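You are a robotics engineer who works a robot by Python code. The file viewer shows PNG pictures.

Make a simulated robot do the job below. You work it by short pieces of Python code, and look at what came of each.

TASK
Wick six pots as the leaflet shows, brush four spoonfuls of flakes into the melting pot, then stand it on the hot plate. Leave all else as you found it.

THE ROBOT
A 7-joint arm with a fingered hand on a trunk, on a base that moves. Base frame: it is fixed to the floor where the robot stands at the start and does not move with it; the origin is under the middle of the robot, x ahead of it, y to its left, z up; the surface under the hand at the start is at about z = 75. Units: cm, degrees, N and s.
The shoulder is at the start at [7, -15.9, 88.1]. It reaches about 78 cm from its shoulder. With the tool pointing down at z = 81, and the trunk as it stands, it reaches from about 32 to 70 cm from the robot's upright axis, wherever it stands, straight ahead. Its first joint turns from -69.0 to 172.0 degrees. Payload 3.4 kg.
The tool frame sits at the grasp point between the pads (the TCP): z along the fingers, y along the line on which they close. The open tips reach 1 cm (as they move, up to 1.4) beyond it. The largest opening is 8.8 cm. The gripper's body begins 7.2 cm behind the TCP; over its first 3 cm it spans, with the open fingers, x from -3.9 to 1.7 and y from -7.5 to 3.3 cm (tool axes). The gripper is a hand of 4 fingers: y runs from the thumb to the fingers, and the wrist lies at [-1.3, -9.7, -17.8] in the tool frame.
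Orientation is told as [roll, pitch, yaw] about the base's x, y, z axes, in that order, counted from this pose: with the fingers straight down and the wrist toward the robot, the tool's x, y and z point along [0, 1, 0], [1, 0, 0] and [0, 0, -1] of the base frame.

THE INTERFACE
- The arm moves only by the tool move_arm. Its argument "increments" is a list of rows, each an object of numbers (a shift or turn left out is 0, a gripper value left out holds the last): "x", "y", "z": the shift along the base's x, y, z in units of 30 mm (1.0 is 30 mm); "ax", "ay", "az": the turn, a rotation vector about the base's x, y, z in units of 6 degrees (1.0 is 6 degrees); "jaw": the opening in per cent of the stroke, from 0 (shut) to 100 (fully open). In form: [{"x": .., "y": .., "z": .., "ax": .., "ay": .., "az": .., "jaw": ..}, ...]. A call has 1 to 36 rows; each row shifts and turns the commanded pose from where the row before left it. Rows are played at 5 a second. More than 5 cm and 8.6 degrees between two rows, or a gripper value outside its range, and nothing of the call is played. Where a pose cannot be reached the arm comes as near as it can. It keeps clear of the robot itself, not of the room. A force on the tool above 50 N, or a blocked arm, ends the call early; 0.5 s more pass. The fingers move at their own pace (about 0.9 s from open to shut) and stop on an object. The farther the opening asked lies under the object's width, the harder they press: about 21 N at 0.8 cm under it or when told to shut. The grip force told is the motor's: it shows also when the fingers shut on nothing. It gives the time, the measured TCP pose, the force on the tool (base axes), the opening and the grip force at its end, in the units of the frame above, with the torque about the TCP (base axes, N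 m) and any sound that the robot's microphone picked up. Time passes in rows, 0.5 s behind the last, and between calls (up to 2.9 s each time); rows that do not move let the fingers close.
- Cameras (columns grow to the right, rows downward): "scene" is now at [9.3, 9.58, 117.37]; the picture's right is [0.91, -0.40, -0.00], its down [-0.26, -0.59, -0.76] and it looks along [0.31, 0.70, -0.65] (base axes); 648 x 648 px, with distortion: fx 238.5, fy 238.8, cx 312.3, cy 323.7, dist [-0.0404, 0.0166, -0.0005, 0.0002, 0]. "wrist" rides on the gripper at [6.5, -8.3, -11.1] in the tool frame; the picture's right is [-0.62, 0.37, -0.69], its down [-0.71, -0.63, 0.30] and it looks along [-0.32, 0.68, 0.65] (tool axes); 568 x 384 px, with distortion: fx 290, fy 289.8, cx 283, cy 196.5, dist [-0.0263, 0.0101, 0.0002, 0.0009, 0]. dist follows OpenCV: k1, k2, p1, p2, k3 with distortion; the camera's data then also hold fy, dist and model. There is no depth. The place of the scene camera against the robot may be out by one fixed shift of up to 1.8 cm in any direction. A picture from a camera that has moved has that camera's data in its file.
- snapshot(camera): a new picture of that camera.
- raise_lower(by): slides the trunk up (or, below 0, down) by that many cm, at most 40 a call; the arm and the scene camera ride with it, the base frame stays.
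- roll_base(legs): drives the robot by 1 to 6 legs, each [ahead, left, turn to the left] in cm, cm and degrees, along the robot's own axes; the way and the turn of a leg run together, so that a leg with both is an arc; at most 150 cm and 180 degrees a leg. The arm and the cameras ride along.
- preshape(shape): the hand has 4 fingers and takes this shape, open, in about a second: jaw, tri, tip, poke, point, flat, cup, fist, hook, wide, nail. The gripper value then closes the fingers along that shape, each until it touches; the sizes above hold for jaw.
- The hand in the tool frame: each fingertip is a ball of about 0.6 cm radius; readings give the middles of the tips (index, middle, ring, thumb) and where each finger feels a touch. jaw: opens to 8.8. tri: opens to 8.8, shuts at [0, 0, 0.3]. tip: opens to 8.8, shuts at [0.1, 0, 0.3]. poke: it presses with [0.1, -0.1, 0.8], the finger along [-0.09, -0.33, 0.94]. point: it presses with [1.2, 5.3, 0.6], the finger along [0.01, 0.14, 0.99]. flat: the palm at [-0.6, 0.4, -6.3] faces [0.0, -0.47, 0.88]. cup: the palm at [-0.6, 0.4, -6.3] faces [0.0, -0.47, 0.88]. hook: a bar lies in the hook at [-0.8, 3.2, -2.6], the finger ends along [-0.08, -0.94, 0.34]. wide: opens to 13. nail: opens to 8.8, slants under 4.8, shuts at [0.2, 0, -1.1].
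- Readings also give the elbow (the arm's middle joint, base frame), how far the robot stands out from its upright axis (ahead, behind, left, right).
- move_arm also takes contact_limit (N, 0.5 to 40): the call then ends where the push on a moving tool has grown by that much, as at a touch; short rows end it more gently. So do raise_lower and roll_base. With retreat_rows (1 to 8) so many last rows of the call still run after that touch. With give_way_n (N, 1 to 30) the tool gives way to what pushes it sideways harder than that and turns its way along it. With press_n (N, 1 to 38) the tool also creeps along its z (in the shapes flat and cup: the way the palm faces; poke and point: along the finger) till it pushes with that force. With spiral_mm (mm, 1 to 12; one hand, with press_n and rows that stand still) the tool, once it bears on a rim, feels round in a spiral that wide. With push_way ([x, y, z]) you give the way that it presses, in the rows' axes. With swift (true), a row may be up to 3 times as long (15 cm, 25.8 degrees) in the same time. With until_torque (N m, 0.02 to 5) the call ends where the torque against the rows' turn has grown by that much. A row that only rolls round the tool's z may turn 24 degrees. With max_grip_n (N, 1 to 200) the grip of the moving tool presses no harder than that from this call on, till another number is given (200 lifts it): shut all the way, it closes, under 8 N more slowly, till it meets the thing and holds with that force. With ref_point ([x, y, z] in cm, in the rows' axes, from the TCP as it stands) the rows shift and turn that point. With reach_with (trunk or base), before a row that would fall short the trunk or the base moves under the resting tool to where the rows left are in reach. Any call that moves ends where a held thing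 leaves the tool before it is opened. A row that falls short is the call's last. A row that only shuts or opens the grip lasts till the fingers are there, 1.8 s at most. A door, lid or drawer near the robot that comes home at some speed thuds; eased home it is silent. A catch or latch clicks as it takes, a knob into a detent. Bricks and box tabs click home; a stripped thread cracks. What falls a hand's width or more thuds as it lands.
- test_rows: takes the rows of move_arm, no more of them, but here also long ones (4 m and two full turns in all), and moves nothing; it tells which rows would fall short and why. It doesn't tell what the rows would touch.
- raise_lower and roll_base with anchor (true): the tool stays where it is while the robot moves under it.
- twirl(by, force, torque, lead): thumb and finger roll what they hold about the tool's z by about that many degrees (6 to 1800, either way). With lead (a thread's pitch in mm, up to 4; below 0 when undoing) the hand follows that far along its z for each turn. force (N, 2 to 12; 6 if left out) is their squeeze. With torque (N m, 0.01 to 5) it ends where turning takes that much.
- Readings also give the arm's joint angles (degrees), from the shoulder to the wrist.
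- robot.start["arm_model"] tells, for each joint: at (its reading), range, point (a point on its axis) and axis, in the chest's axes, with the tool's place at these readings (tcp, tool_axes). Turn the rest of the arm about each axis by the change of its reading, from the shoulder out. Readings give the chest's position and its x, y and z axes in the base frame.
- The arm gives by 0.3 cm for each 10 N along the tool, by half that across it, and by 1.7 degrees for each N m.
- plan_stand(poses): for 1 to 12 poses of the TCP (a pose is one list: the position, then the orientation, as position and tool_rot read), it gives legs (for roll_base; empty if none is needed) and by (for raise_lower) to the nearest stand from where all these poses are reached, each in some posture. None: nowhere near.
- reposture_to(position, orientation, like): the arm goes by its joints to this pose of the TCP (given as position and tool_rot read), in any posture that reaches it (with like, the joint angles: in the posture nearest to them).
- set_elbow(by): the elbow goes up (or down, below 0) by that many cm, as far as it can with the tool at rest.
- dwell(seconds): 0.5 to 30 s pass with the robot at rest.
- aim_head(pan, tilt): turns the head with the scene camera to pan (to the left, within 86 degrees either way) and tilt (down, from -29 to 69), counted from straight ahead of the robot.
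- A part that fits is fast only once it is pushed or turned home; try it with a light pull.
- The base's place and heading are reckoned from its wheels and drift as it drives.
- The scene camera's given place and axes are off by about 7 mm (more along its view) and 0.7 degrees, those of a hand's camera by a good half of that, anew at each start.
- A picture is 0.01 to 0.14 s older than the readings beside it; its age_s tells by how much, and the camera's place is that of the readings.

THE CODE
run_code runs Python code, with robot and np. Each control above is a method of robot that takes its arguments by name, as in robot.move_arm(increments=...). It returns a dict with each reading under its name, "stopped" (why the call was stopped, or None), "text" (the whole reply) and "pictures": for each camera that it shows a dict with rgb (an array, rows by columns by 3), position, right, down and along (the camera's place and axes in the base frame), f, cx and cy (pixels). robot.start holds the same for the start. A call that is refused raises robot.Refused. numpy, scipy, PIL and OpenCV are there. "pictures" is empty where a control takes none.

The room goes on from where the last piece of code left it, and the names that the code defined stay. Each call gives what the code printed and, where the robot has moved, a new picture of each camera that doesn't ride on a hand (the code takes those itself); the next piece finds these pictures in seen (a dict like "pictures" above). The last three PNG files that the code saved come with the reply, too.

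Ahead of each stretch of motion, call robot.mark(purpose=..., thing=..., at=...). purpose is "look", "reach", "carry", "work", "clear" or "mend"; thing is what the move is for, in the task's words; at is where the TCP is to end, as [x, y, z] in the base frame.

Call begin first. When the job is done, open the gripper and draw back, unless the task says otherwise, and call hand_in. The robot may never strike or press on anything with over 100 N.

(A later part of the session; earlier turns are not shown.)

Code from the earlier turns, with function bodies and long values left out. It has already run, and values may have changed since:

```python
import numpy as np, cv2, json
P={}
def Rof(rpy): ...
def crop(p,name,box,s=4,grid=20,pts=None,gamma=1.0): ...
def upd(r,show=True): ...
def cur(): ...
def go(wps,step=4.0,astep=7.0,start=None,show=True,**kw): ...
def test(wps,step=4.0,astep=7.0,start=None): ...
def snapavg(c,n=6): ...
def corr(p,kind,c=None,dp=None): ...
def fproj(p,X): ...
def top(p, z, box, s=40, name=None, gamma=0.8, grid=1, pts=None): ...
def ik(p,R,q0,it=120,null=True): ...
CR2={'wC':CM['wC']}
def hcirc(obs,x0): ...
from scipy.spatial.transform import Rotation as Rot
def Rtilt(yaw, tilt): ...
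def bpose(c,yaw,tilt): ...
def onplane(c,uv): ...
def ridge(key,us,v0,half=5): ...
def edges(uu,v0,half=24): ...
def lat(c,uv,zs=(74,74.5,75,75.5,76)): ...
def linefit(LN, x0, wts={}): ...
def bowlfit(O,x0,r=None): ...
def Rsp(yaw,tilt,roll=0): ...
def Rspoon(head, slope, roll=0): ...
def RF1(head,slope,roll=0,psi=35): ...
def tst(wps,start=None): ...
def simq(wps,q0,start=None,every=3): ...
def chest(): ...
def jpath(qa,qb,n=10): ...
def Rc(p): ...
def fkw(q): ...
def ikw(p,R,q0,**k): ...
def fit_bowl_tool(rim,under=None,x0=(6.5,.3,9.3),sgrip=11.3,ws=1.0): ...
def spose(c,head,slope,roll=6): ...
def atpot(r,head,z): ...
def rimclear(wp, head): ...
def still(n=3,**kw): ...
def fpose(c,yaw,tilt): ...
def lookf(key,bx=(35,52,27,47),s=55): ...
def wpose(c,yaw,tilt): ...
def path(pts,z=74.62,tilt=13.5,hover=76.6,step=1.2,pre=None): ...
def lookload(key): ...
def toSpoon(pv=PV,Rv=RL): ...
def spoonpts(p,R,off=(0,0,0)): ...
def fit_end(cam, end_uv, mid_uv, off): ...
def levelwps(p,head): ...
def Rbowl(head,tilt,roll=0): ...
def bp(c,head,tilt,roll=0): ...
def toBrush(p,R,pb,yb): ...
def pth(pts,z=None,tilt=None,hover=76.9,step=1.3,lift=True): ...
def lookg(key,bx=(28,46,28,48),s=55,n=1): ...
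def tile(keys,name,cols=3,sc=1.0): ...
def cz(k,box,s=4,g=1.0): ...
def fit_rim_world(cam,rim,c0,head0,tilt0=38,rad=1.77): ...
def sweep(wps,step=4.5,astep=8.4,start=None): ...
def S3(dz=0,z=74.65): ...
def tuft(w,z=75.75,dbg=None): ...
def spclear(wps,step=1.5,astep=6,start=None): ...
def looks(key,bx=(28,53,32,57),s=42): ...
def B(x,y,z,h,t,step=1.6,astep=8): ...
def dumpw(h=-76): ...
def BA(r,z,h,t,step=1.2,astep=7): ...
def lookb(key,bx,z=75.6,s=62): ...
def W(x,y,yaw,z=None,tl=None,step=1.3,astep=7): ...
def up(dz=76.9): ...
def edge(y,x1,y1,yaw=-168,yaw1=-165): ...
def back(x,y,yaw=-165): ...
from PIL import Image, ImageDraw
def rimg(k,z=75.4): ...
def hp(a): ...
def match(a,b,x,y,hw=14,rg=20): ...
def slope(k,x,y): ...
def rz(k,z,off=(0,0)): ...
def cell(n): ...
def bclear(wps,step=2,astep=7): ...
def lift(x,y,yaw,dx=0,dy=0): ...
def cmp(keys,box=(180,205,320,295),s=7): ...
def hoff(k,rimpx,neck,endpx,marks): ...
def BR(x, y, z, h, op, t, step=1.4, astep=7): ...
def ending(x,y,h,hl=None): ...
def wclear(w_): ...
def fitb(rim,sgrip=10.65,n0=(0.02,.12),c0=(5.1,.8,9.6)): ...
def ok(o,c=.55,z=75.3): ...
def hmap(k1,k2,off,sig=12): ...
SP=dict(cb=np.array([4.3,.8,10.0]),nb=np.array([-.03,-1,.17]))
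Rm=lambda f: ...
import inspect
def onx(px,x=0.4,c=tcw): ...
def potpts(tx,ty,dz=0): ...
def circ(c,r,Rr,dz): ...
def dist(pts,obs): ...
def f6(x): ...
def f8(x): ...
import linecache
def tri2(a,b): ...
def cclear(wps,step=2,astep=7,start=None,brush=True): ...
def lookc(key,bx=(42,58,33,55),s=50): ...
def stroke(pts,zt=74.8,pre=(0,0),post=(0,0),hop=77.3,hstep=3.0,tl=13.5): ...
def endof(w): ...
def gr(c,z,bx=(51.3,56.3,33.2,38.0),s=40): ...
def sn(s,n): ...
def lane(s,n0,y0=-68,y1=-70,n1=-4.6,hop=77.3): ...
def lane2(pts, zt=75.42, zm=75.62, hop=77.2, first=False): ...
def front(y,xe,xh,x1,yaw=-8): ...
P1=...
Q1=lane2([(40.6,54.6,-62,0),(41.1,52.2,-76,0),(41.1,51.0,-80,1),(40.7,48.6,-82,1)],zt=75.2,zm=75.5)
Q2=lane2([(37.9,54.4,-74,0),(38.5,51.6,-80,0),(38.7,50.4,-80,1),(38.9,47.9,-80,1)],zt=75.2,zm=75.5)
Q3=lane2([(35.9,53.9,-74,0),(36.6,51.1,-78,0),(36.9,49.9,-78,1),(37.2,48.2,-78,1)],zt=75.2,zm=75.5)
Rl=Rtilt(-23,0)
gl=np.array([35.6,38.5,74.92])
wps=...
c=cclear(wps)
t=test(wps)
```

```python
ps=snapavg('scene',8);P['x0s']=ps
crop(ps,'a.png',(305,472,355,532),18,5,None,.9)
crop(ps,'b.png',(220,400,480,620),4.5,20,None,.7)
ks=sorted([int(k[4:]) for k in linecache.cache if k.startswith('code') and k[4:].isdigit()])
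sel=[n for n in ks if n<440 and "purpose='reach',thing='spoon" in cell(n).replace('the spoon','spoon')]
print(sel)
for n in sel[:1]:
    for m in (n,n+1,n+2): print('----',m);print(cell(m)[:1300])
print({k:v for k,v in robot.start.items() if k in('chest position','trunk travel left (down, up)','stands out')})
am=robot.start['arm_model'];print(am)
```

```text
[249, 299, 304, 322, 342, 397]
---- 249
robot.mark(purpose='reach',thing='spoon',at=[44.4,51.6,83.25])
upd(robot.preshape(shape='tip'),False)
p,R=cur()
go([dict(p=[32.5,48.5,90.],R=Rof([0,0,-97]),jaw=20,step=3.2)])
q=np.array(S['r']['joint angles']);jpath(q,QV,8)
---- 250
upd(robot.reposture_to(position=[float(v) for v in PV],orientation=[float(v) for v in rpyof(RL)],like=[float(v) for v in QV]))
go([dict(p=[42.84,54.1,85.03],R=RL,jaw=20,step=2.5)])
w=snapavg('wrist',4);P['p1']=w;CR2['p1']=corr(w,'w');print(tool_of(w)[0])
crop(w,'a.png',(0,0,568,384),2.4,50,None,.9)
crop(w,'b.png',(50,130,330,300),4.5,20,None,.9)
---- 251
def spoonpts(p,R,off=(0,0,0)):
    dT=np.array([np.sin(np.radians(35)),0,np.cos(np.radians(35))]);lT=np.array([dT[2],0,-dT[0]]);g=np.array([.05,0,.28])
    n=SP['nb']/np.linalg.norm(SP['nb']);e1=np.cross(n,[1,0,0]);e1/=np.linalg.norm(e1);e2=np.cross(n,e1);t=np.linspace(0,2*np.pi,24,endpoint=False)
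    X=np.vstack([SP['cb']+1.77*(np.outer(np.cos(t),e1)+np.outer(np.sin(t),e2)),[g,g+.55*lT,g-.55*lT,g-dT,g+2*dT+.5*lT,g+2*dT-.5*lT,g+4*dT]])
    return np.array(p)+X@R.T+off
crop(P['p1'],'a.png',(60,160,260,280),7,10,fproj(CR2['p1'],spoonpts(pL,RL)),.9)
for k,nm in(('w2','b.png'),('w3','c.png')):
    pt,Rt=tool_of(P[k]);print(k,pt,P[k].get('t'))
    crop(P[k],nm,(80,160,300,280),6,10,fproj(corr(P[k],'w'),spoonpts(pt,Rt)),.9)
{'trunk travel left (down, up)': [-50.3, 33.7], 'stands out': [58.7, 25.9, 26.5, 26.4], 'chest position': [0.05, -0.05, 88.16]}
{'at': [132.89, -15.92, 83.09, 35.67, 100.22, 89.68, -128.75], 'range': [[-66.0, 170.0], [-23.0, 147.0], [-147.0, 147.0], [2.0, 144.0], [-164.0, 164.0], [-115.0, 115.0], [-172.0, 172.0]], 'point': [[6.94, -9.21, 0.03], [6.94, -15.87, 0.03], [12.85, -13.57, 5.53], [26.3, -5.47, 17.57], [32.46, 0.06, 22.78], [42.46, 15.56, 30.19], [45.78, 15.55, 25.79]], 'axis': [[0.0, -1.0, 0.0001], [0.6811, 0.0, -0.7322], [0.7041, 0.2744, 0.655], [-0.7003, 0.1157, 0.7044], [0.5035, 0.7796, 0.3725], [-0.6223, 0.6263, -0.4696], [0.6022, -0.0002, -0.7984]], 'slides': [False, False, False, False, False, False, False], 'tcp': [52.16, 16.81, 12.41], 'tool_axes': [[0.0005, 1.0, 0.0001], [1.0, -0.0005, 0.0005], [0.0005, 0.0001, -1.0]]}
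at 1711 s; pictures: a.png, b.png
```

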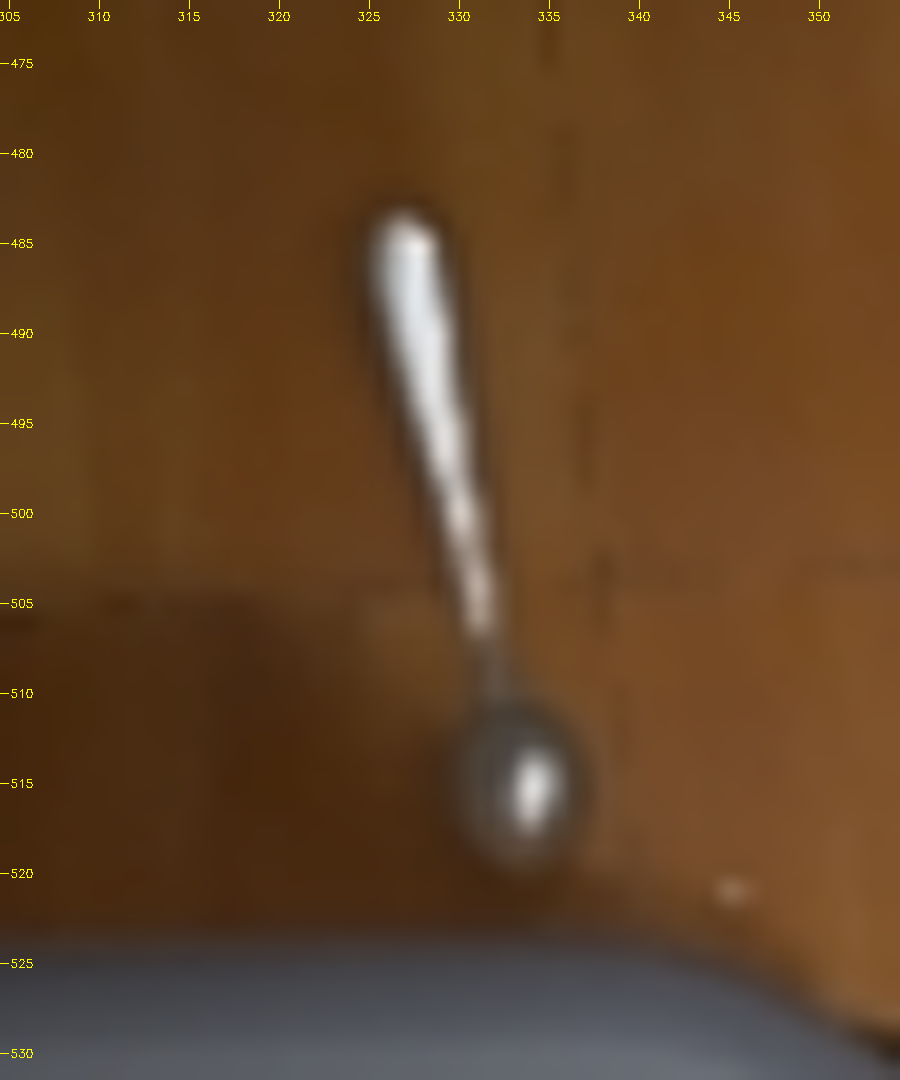

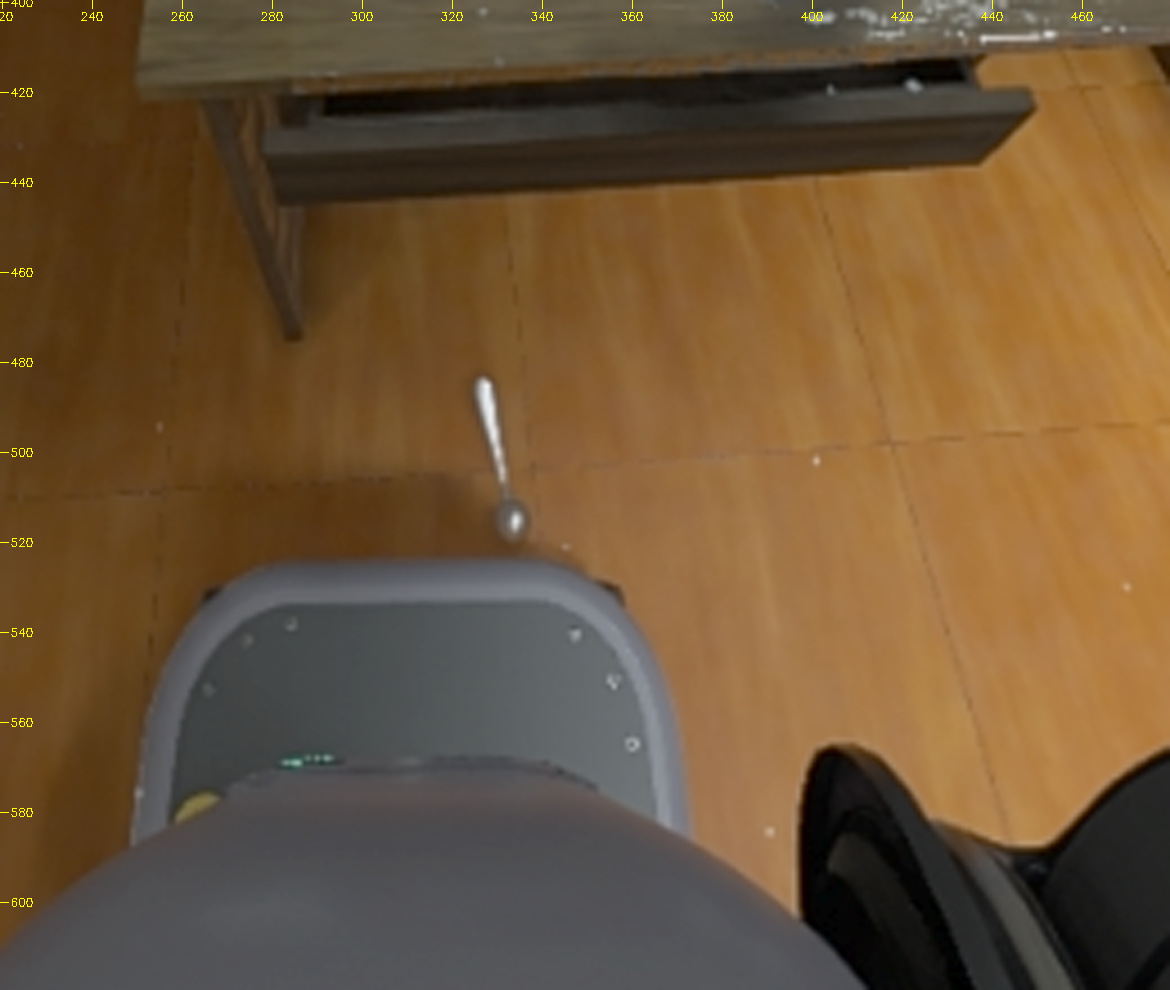

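```python
Q=np.array([[x,y,0] for x in (-65,-55,-45) for y in (45,60,75,90,100)],float)
cand=[]
for k,v in P.items():
    if not(isinstance(v,dict) and 'rgb' in v): continue
    R=Rc(v);d=(Q-np.array(v['position']))@R.T
    if (d[:,2]<=1).all(): continue
    u=v['f']*d[:,0]/d[:,2]+v['cx'];w=v['f']*d[:,1]/d[:,2]+v['cy'];h,wd=v['rgb'].shape[:2]
    ok=(d[:,2]>1)&(u>0)&(u<wd)&(w>0)&(w<h)
    if ok.sum()>3: cand.append((int(ok.sum()),k,np.round(v['position']).tolist(),np.round(v['along'],1).tolist(),int(u[ok].mean()),int(w[ok].mean())))
cand.sort(reverse=True);print(*cand[:25],sep='\n')
print(SP)
```

```text
(15, 's0', [9.0, 10.0, 117.0], [0.3, 0.7, -0.6], 110, 492)
(15, 'r17', [45.0, 45.0, 84.0], [-0.8, 0.1, -0.6], 261, 228)
(15, 'r16', [38.0, 47.0, 86.0], [-0.8, 0.3, -0.6], 245, 185)
(15, 'q9', [43.0, 36.0, 86.0], [-0.8, 0.3, -0.5], 250, 195)
(15, 'q12', [44.0, 38.0, 84.0], [-0.8, 0.4, -0.5], 240, 174)
(15, 'q11', [41.0, 38.0, 83.0], [-0.8, 0.4, -0.5], 235, 170)
(15, 'q10', [35.0, 40.0, 86.0], [-0.7, 0.3, -0.6], 249, 184)
(15, 'g3', [42.0, 37.0, 84.0], [-0.8, 0.3, -0.5], 248, 186)
(15, 'g2b', [37.0, 37.0, 86.0], [-0.8, 0.3, -0.6], 243, 188)
(15, 'g2', [37.0, 37.0, 86.0], [-0.8, 0.3, -0.6], 243, 188)
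(9, 'n6', [45.0, 45.0, 84.0], [-0.8, -0.3, -0.5], 229, 335)
(6, 'n9', [45.0, 46.0, 84.0], [-0.7, -0.4, -0.5], 227, 336)
(6, 'n7', [45.0, 46.0, 84.0], [-0.8, -0.4, -0.5], 231, 323)
(6, 'g5', [44.0, 47.0, 84.0], [-0.7, -0.4, -0.5], 232, 342)
(6, 'g4', [44.0, 46.0, 84.0], [-0.7, -0.4, -0.5], 235, 334)
{'cb': array([ 4.3,  0.8, 10. ]), 'nb': array([-0.03, -1.  ,  0.17])}
at 1711 s; pictures: none, as the robot has not moved
```

```python
crop(P['s0'],'a.png',(0,300,330,648),3,50,fproj(P['s0'],Q),.7)
crop(P['r16'],'b.png',(0,0,568,384),2,50,fproj(P['r16'],Q),.7)
ks=sorted([int(k[4:]) for k in linecache.cache if k.startswith('code') and k[4:].isdigit()])
sel=[n for n in ks if 150<n<249 and 'poon' in cell(n) and 'mark(' in cell(n)]
print(sel)
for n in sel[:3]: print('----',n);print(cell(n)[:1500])
```

```text
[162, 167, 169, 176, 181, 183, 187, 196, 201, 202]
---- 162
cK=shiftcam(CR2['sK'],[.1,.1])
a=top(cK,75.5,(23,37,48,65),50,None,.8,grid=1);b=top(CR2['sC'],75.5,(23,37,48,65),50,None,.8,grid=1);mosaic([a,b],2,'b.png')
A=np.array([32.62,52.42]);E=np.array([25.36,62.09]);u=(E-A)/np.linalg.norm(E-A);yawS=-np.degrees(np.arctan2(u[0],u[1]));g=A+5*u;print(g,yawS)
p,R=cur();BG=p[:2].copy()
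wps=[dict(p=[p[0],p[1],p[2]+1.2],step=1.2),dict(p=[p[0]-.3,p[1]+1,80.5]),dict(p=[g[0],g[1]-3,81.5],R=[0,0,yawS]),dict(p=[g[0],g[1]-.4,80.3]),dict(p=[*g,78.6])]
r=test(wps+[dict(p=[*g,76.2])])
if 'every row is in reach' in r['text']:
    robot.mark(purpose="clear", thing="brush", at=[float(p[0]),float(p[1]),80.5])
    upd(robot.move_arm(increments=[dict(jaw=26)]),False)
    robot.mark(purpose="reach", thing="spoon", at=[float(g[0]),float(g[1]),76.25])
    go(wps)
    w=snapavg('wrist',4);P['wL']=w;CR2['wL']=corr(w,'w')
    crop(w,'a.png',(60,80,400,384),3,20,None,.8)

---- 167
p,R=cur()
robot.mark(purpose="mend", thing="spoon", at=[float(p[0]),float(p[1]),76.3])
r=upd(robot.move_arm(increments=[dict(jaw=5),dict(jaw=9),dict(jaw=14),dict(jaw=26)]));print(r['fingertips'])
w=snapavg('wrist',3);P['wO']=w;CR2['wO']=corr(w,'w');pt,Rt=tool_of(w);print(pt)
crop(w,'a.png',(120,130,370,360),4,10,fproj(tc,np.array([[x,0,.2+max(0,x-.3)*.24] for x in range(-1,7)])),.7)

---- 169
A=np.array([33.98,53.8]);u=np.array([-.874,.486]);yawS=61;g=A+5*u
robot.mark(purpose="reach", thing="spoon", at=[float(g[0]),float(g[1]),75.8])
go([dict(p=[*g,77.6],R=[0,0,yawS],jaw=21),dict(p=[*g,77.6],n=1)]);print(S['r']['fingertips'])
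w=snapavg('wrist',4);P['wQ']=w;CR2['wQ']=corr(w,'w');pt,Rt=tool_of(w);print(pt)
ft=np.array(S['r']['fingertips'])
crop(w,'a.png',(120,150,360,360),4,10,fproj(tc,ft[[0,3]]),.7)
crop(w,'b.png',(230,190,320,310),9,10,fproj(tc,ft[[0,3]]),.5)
at 1711 s; pictures: a.png, b.png
```

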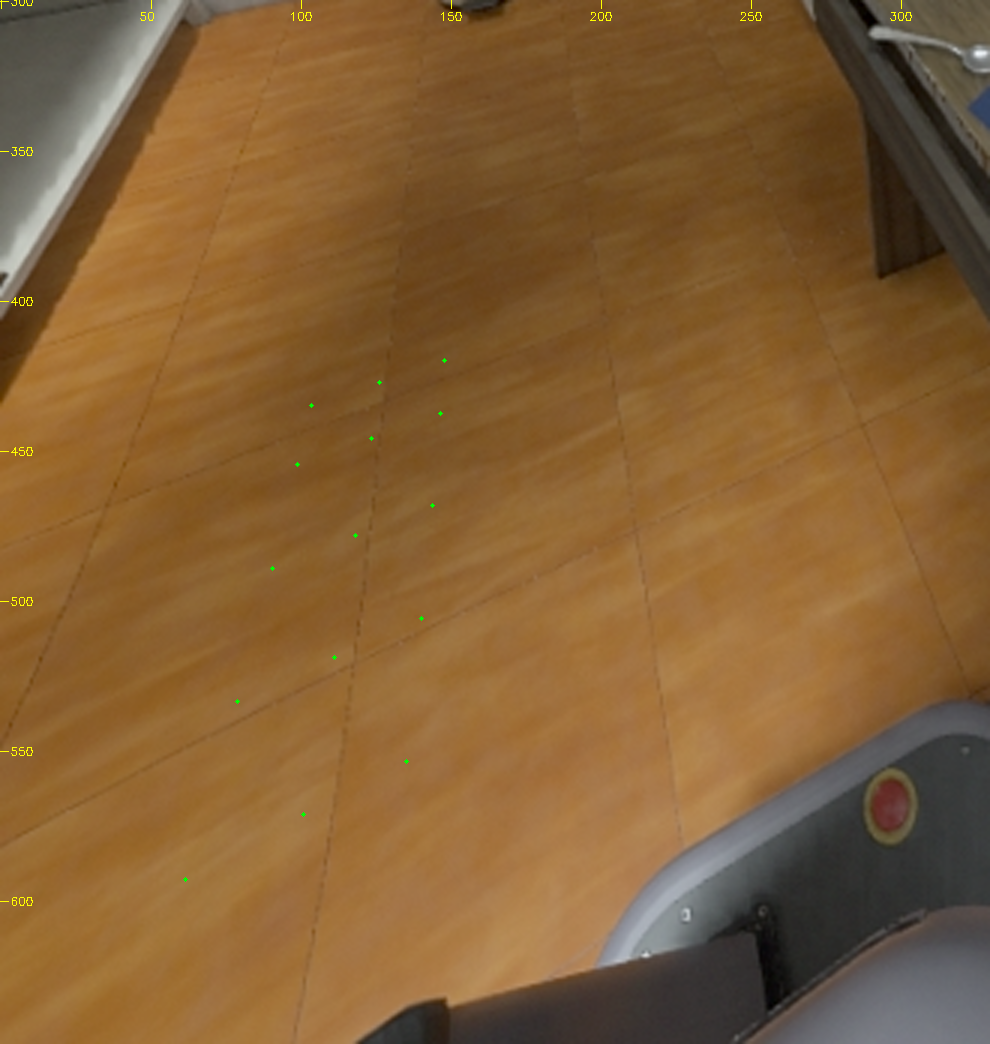

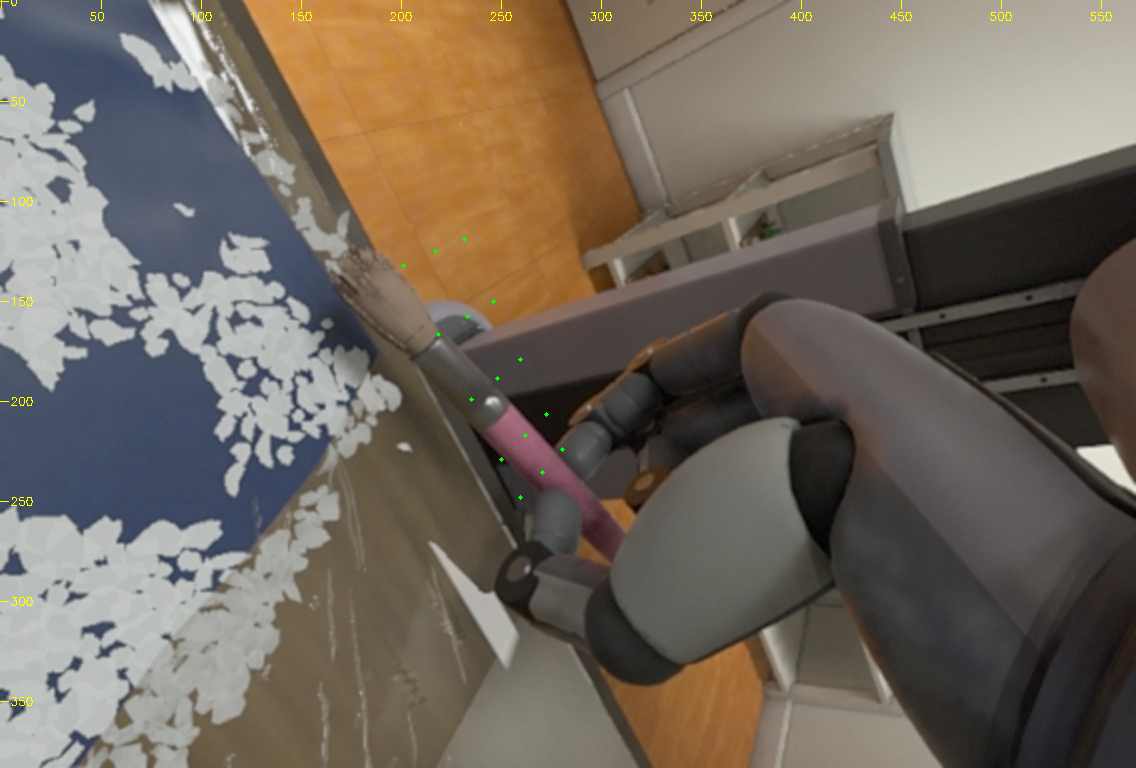

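```python
robot.mark(purpose='mend',thing='spoon (fallen to the floor)',at=[18.4,62.4,0.5])
r=upd(robot.roll_base(legs=[[-18,0,0]]));print(r['robot x, y, heading'],r['chest position'])
wps=[dict(p=[12.5,58,79],R=Rof([0,0,-78]),jaw=28)]
t=test(wps,4,8)
if 'every row' in t['text'] and not r['stopped']:
    r=go(wps,4,8);print(r['stands out'],r['trunk travel left (down, up)'])
ps=snapavg('scene',3);P['x1s']=ps
```

```text
stopped: None | t=1712.7 position=[16.12, 41.31, 79.88] tool_rot=[0.2, 0.1, -27.5] wrist_force=[-0.2, -0.3, 0.3] torque=[0.0, -0.02, -0.01] gripper_width=1.58 finger_force=0.0
    joint angles: [135.8, 65.1, 17.1, 118.2, 46.6, 50.0, -83.8]
    elbow: [-13.55, 31.08, 114.22]
[-30.94, 72.41, -0.8] [-30.87, 72.26, 107.03]
7 every row is in reach
fingertips at the last pose, as now bent (base frame): [[13.0, 56.5, 79.9], [11.7, 58.0, 82.9], [10.3, 58.0, 83.6], [12.3, 59.3, 80.0]]
stopped: None | t=1715.0 position=[12.45, 57.72, 79.01] tool_rot=[-0.4, 0.1, -78.1] wrist_force=[0.2, 0.8, -0.2] torque=[-0.01, 0.02, -0.02] gripper_width=2.27 finger_force=0.2
    joint angles: [110.5, 28.1, 47.4, 113.4, 80.5, 87.8, -20.9]
    elbow: [0.73, 44.97, 114.12]
    joints allow a turn about the tool's z of: [220.0, -310.0]
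[49.5, 25.1, 25.7, 34.5] [-69.2, 14.8]
at 1716 s; pictures: scene
```

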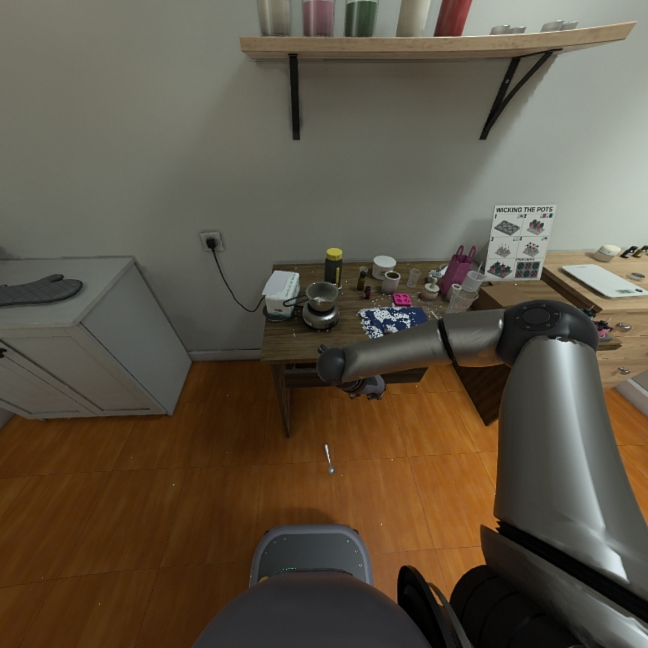

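```python
r=upd(robot.raise_lower(by=-40))
if not r['stopped']: r=upd(robot.raise_lower(by=-18))
print(r['chest position'],r['trunk travel left (down, up)'])
ps=snapavg('scene',4);P['x2s']=ps;cs=corr(ps,'s')
pw=snapavg('wrist',3);P['x2']=pw;cw=corr(pw,'w')
crop(pw,'a.png',(0,0,568,384),2.2,50,None,.8)
Image.fromarray(np.hstack([top(c,0.5,(8,32,54,72),32,None,.8,grid=2) for c in (cs,cw)])).save('b.png')
```

```text
stopped: None | t=1724.5 position=[12.26, 57.96, 38.96] tool_rot=[-0.4, 0.2, -78.0] wrist_force=[0.2, -1.0, -0.5] torque=[0.0, -0.01, 0.01] gripper_width=2.27 finger_force=0.1
    joint angles: [110.1, 28.4, 47.6, 113.4, 80.0, 87.9, -20.9]
    elbow: [0.53, 44.96, 74.08]
stopped: None | t=1727.5 position=[12.45, 57.97, 21.02] tool_rot=[-0.3, 0.2, -78.0] wrist_force=[0.5, -0.1, -0.2] torque=[-0.02, 0.0, -0.01] gripper_width=2.27 finger_force=0.0
    joint angles: [110.5, 28.2, 47.5, 113.5, 80.4, 87.8, -21.0]
    elbow: [0.7, 44.93, 55.84]
[-30.77, 72.39, 48.73] [-11.2, 72.8]
at 1729 s; pictures: scene, a.png, b.png
```

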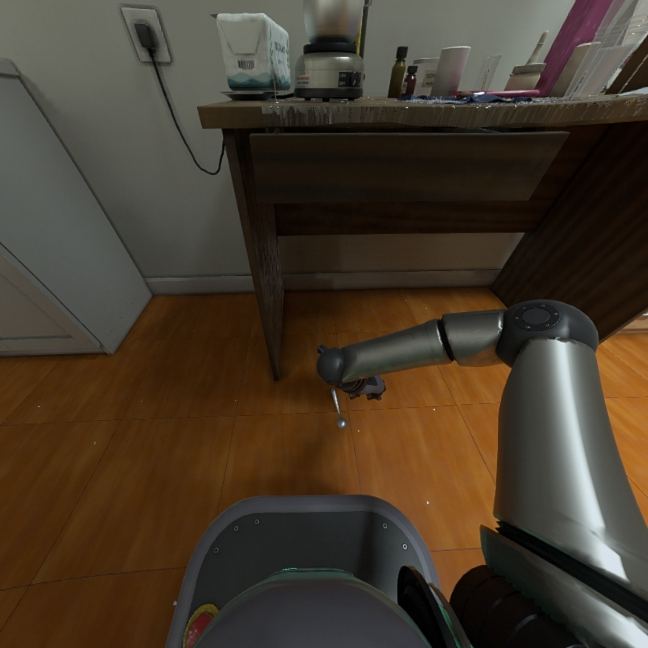

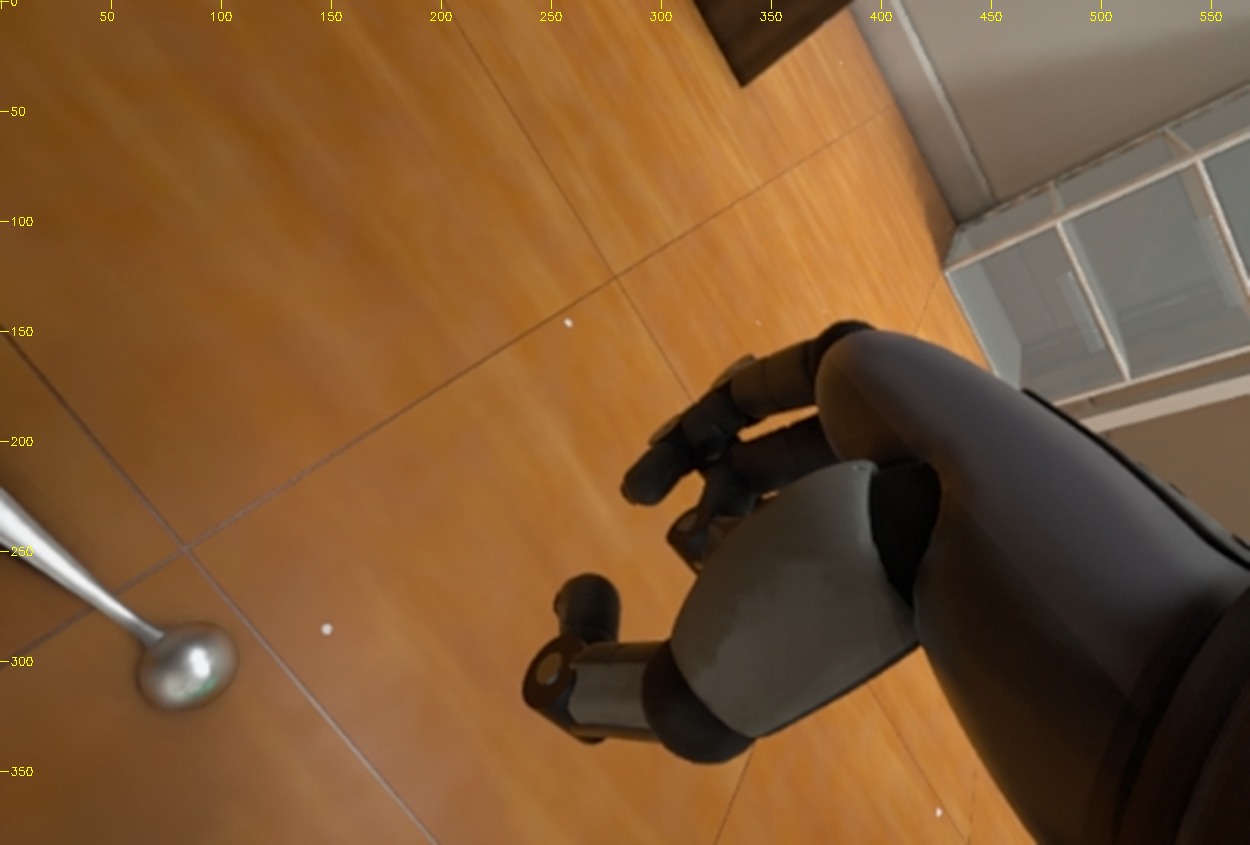

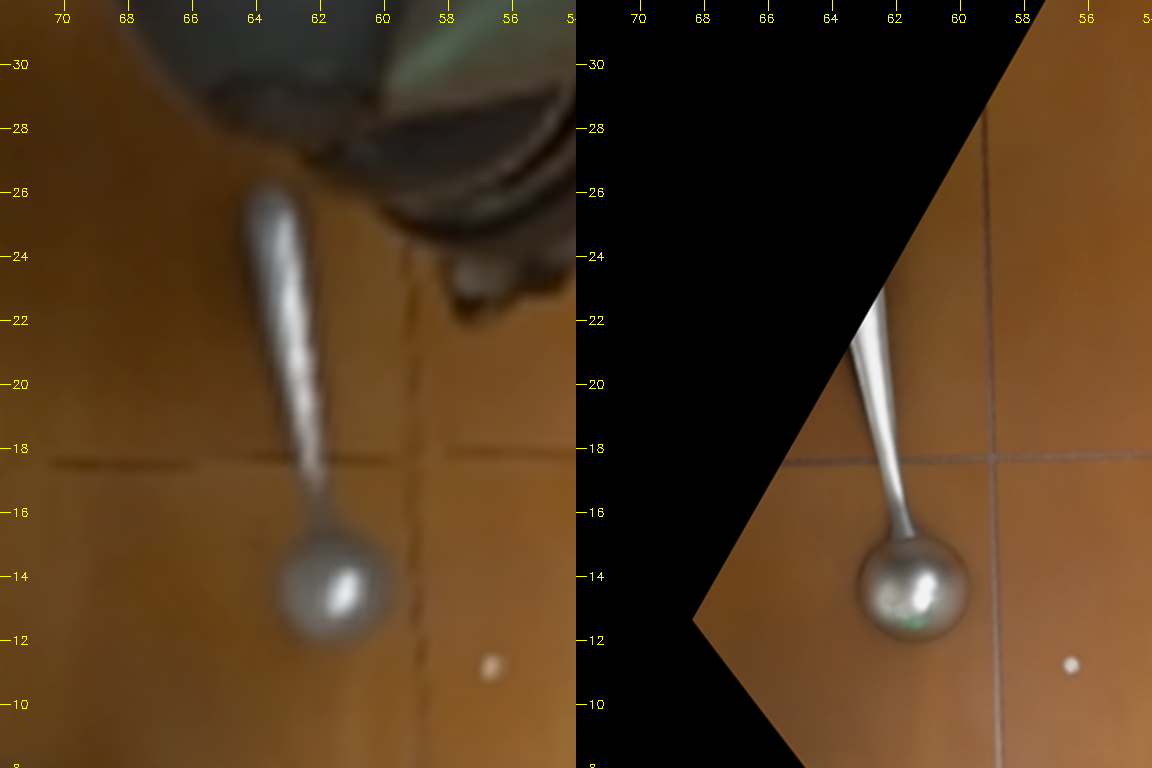

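```python
def Rlean(yaw,lean,tilt=0):
    # lean>0: hand leans over to the fingers' side (fingers low)
    R=Rtilt(yaw,tilt);return R@Rot.from_rotvec([np.radians(lean),0,0]).as_matrix()
R=Rlean(-80,25);print('index dir',R[:,1].round(2),'z',R[:,2].round(2))
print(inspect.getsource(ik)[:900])
for nm,yaw,l0,yawT,lT in (('T',-80,25,37,-55),('F',100,-25,-143,50)):
    print(nm)
    w=[dict(p=[18,60,12],R=Rlean((yaw-78)/2,l0/2)),dict(p=[24,63.2,1.8],R=Rlean(yaw,l0)),dict(p=[14,60,21],R=Rlean(yaw,0)),dict(p=[14,60,30],R=Rlean((yaw+yawT)/2 if nm=='T' else 158,lT/2)),dict(p=[29.1,61.1,25],R=Rlean(yawT,lT))]
    t=test(w,15,25)
```

```text
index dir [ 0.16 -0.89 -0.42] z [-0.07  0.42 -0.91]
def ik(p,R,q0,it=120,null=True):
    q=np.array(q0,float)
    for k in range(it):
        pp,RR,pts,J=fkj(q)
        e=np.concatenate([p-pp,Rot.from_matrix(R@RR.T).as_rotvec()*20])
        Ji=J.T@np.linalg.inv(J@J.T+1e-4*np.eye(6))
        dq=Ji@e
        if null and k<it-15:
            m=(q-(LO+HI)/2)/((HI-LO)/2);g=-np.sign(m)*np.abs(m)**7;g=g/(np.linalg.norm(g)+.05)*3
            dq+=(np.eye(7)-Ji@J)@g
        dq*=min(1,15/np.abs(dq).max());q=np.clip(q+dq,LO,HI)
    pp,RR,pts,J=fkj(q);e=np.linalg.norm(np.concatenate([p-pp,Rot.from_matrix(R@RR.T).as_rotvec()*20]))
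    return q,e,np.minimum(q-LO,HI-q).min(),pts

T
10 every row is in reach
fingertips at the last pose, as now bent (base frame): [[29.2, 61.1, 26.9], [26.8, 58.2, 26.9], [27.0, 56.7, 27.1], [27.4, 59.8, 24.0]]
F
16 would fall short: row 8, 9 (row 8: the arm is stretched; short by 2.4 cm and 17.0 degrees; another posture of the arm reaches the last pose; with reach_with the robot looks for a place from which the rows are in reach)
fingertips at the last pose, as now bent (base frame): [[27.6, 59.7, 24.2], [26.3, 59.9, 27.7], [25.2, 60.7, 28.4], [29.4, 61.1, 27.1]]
at 1732 s; pictures: scene
```

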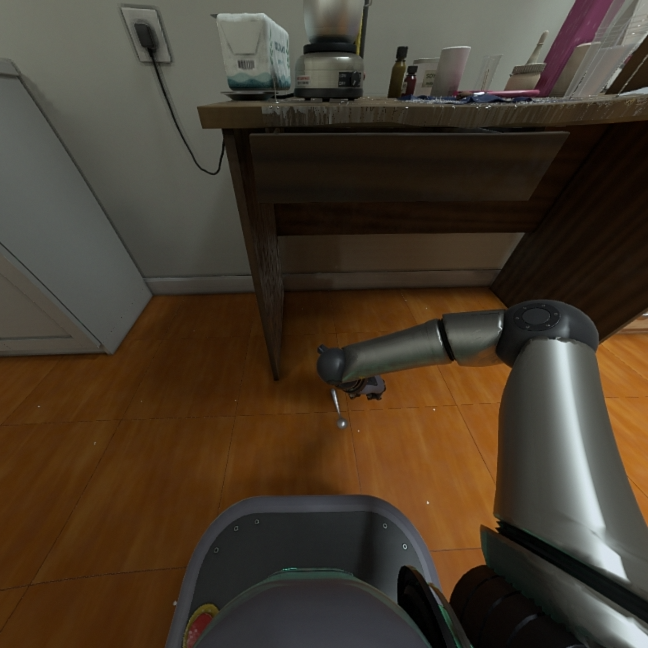

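```python
wps=[dict(p=[21.5,62.6,6.0],R=Rlean(-80,6))]
t=test(wps,3.5,8)
if 'every row' in t['text']:
    r=go(wps,3.5,8)
pw=snapavg('wrist',4);P['x3']=pw;cw=corr(pw,'w');CR2['x3']=cw
crop(pw,'a.png',(0,100,380,384),3.2,20,None,.8)
top(cw,0.0,(10,29,56,68),55,'b.png',.8,grid=1)
ps=snapavg('scene',4);P['x3s']=ps;crop(ps,'c.png',(300,360,400,445),10,10,None,.7)
```

```text
6 every row is in reach
fingertips at the last pose, as now bent (base frame): [[21.9, 60.6, 6.7], [20.7, 62.2, 9.9], [19.4, 62.2, 10.6], [21.3, 64.2, 7.2]]
stopped: None | t=1737.6 position=[21.59, 62.46, 5.99] tool_rot=[0.1, 5.9, -79.9] wrist_force=[-0.1, 0.3, 0.8] torque=[0.01, -0.01, 0.0] gripper_width=2.27 finger_force=0.1
    joint angles: [83.5, 9.6, 48.2, 66.7, 79.6, 72.4, -34.2]
    elbow: [3.6, 53.49, 43.88]
    joints allow a turn about the tool's z of: [40.0, -190.0]
at 1740 s; pictures: scene, a.png, b.png, c.png
```

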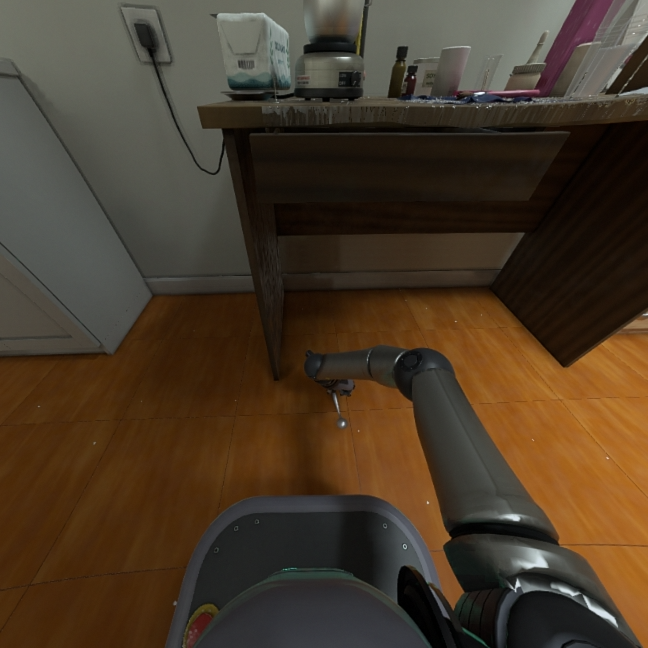

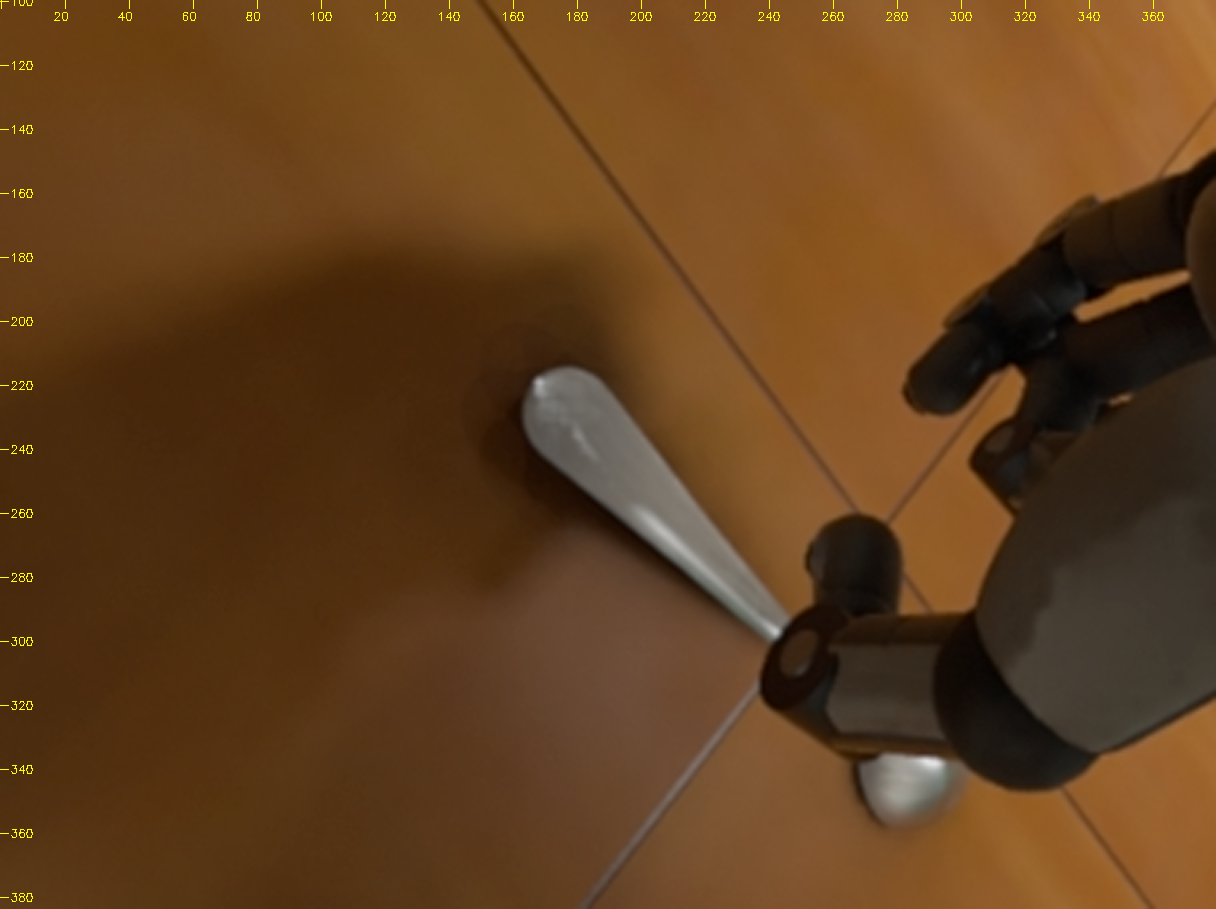

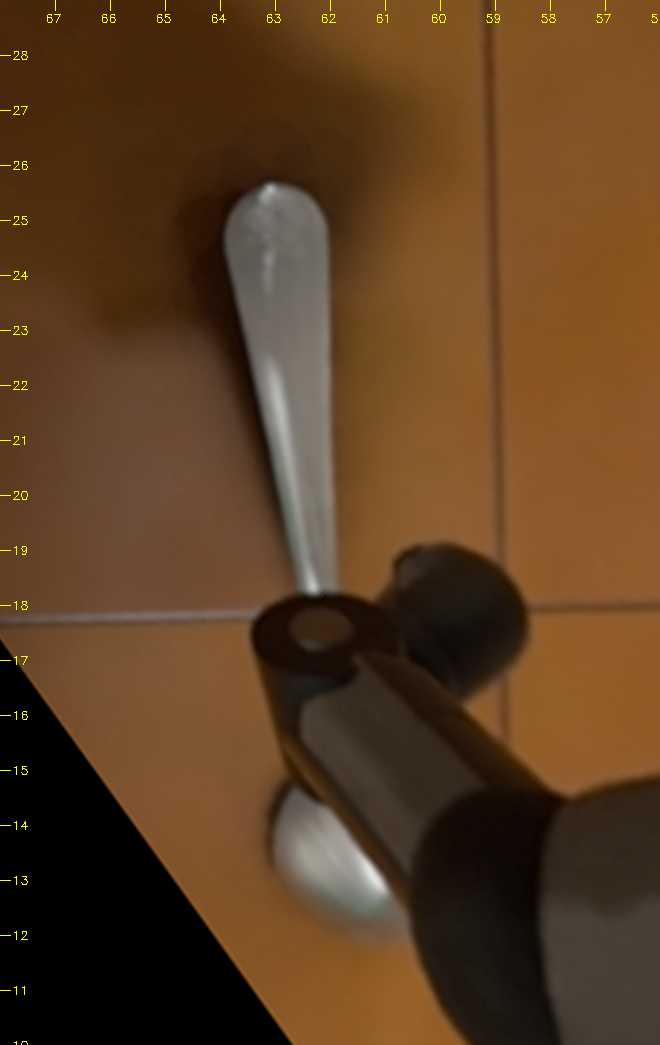

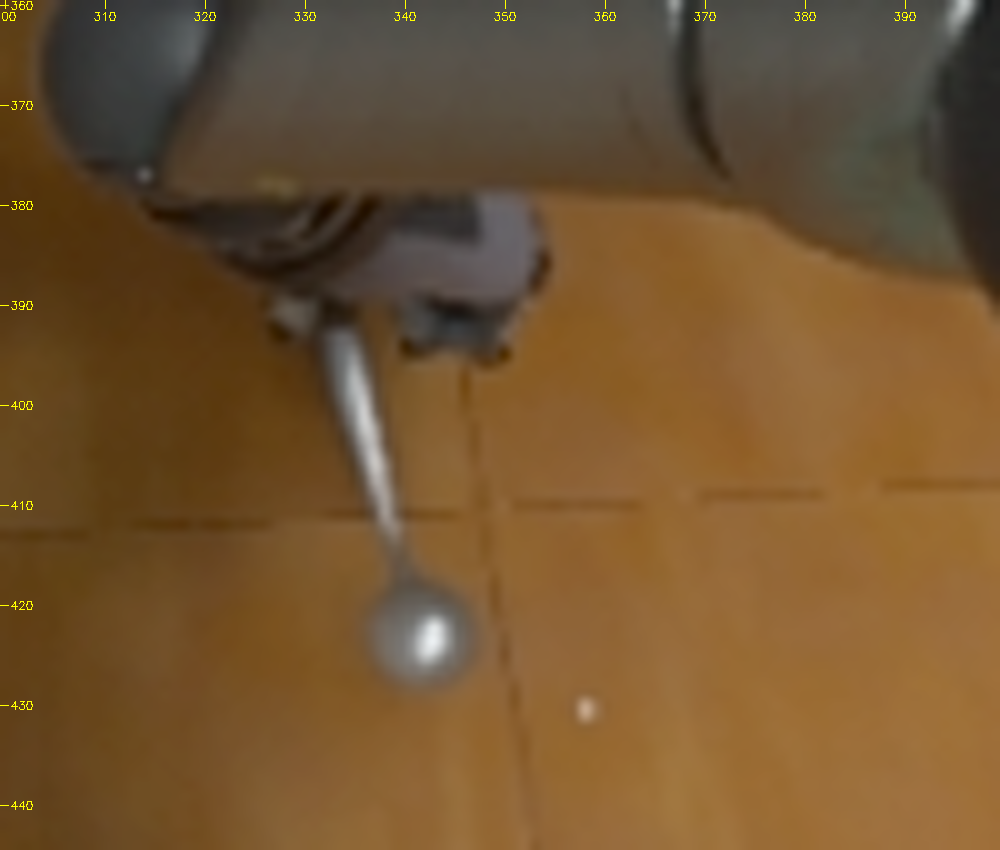

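```python
G=np.array([24.15,63.25,1.2]);Rg=Rlean(-80,17);off=np.array([.07,0,.28]);Tg=G-Rg@off
robot.mark(purpose='reach',thing='spoon (on the floor)',at=list(map(float,Tg)))
upd(robot.preshape(shape='tip'),False)
wps=[dict(p=Tg+[0,0,3.2],R=Rg,jaw=27,step=1.5,n=4),dict(p=Tg+[0,0,1.3],R=Rg,jaw=27,step=1.0),dict(p=Tg+[0,0,1.3],R=Rg,jaw=27)]
t=test(wps+[dict(p=Tg)])
if 'every row' in t['text']:
    r=go(wps)
p,R=cur();print(r['fingertips']);tips=[p+R@np.array(q) for q in r['fingertips']];print(np.round(tips,2))
pw=snapavg('wrist',4);P['x4']=pw;cw=corr(pw,'w');CR2['x4']=cw
crop(pw,'a.png',(180,160,380,384),5,20,None,.7)
Image.fromarray(np.hstack([top(c,1.05,(18,28,59,67),70,None,.7,grid=1,pts=[tips[0][:2],tips[3][:2]]) for c in (CR2['x3'],cw)])).save('b.png')
```

```text
8 every row is in reach
fingertips at the last pose, as now bent (base frame): [[24.8, 58.7, -0.1], [23.3, 62.2, 5.5], [22.0, 62.1, 6.2], [23.3, 68.0, 2.9]]
stopped: None | t=1743.6 position=[23.99, 63.15, 2.91] tool_rot=[-0.1, 16.7, -80.0] wrist_force=[-0.4, -0.2, -0.5] torque=[-0.02, -0.02, 0.02] gripper_width=2.33 finger_force=0.0
    joint angles: [76.5, 9.7, 53.3, 52.4, 85.0, 63.5, -48.1]
    elbow: [2.79, 53.99, 40.71]
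    joints allow a turn about the tool's z of: [20.0, -150.0]
[[0.09, 1.34, 0.26], [-0.67, -0.26, -4.1], [-2.13, -0.62, -4.66], [0.03, -1.63, 0.18]]
[[24.29 61.98  2.28]
 [23.5  62.12  6.91]
 [22.03 62.05  7.56]
 [23.74 64.74  3.21]]
at 1744 s; pictures: scene, a.png, b.png
```

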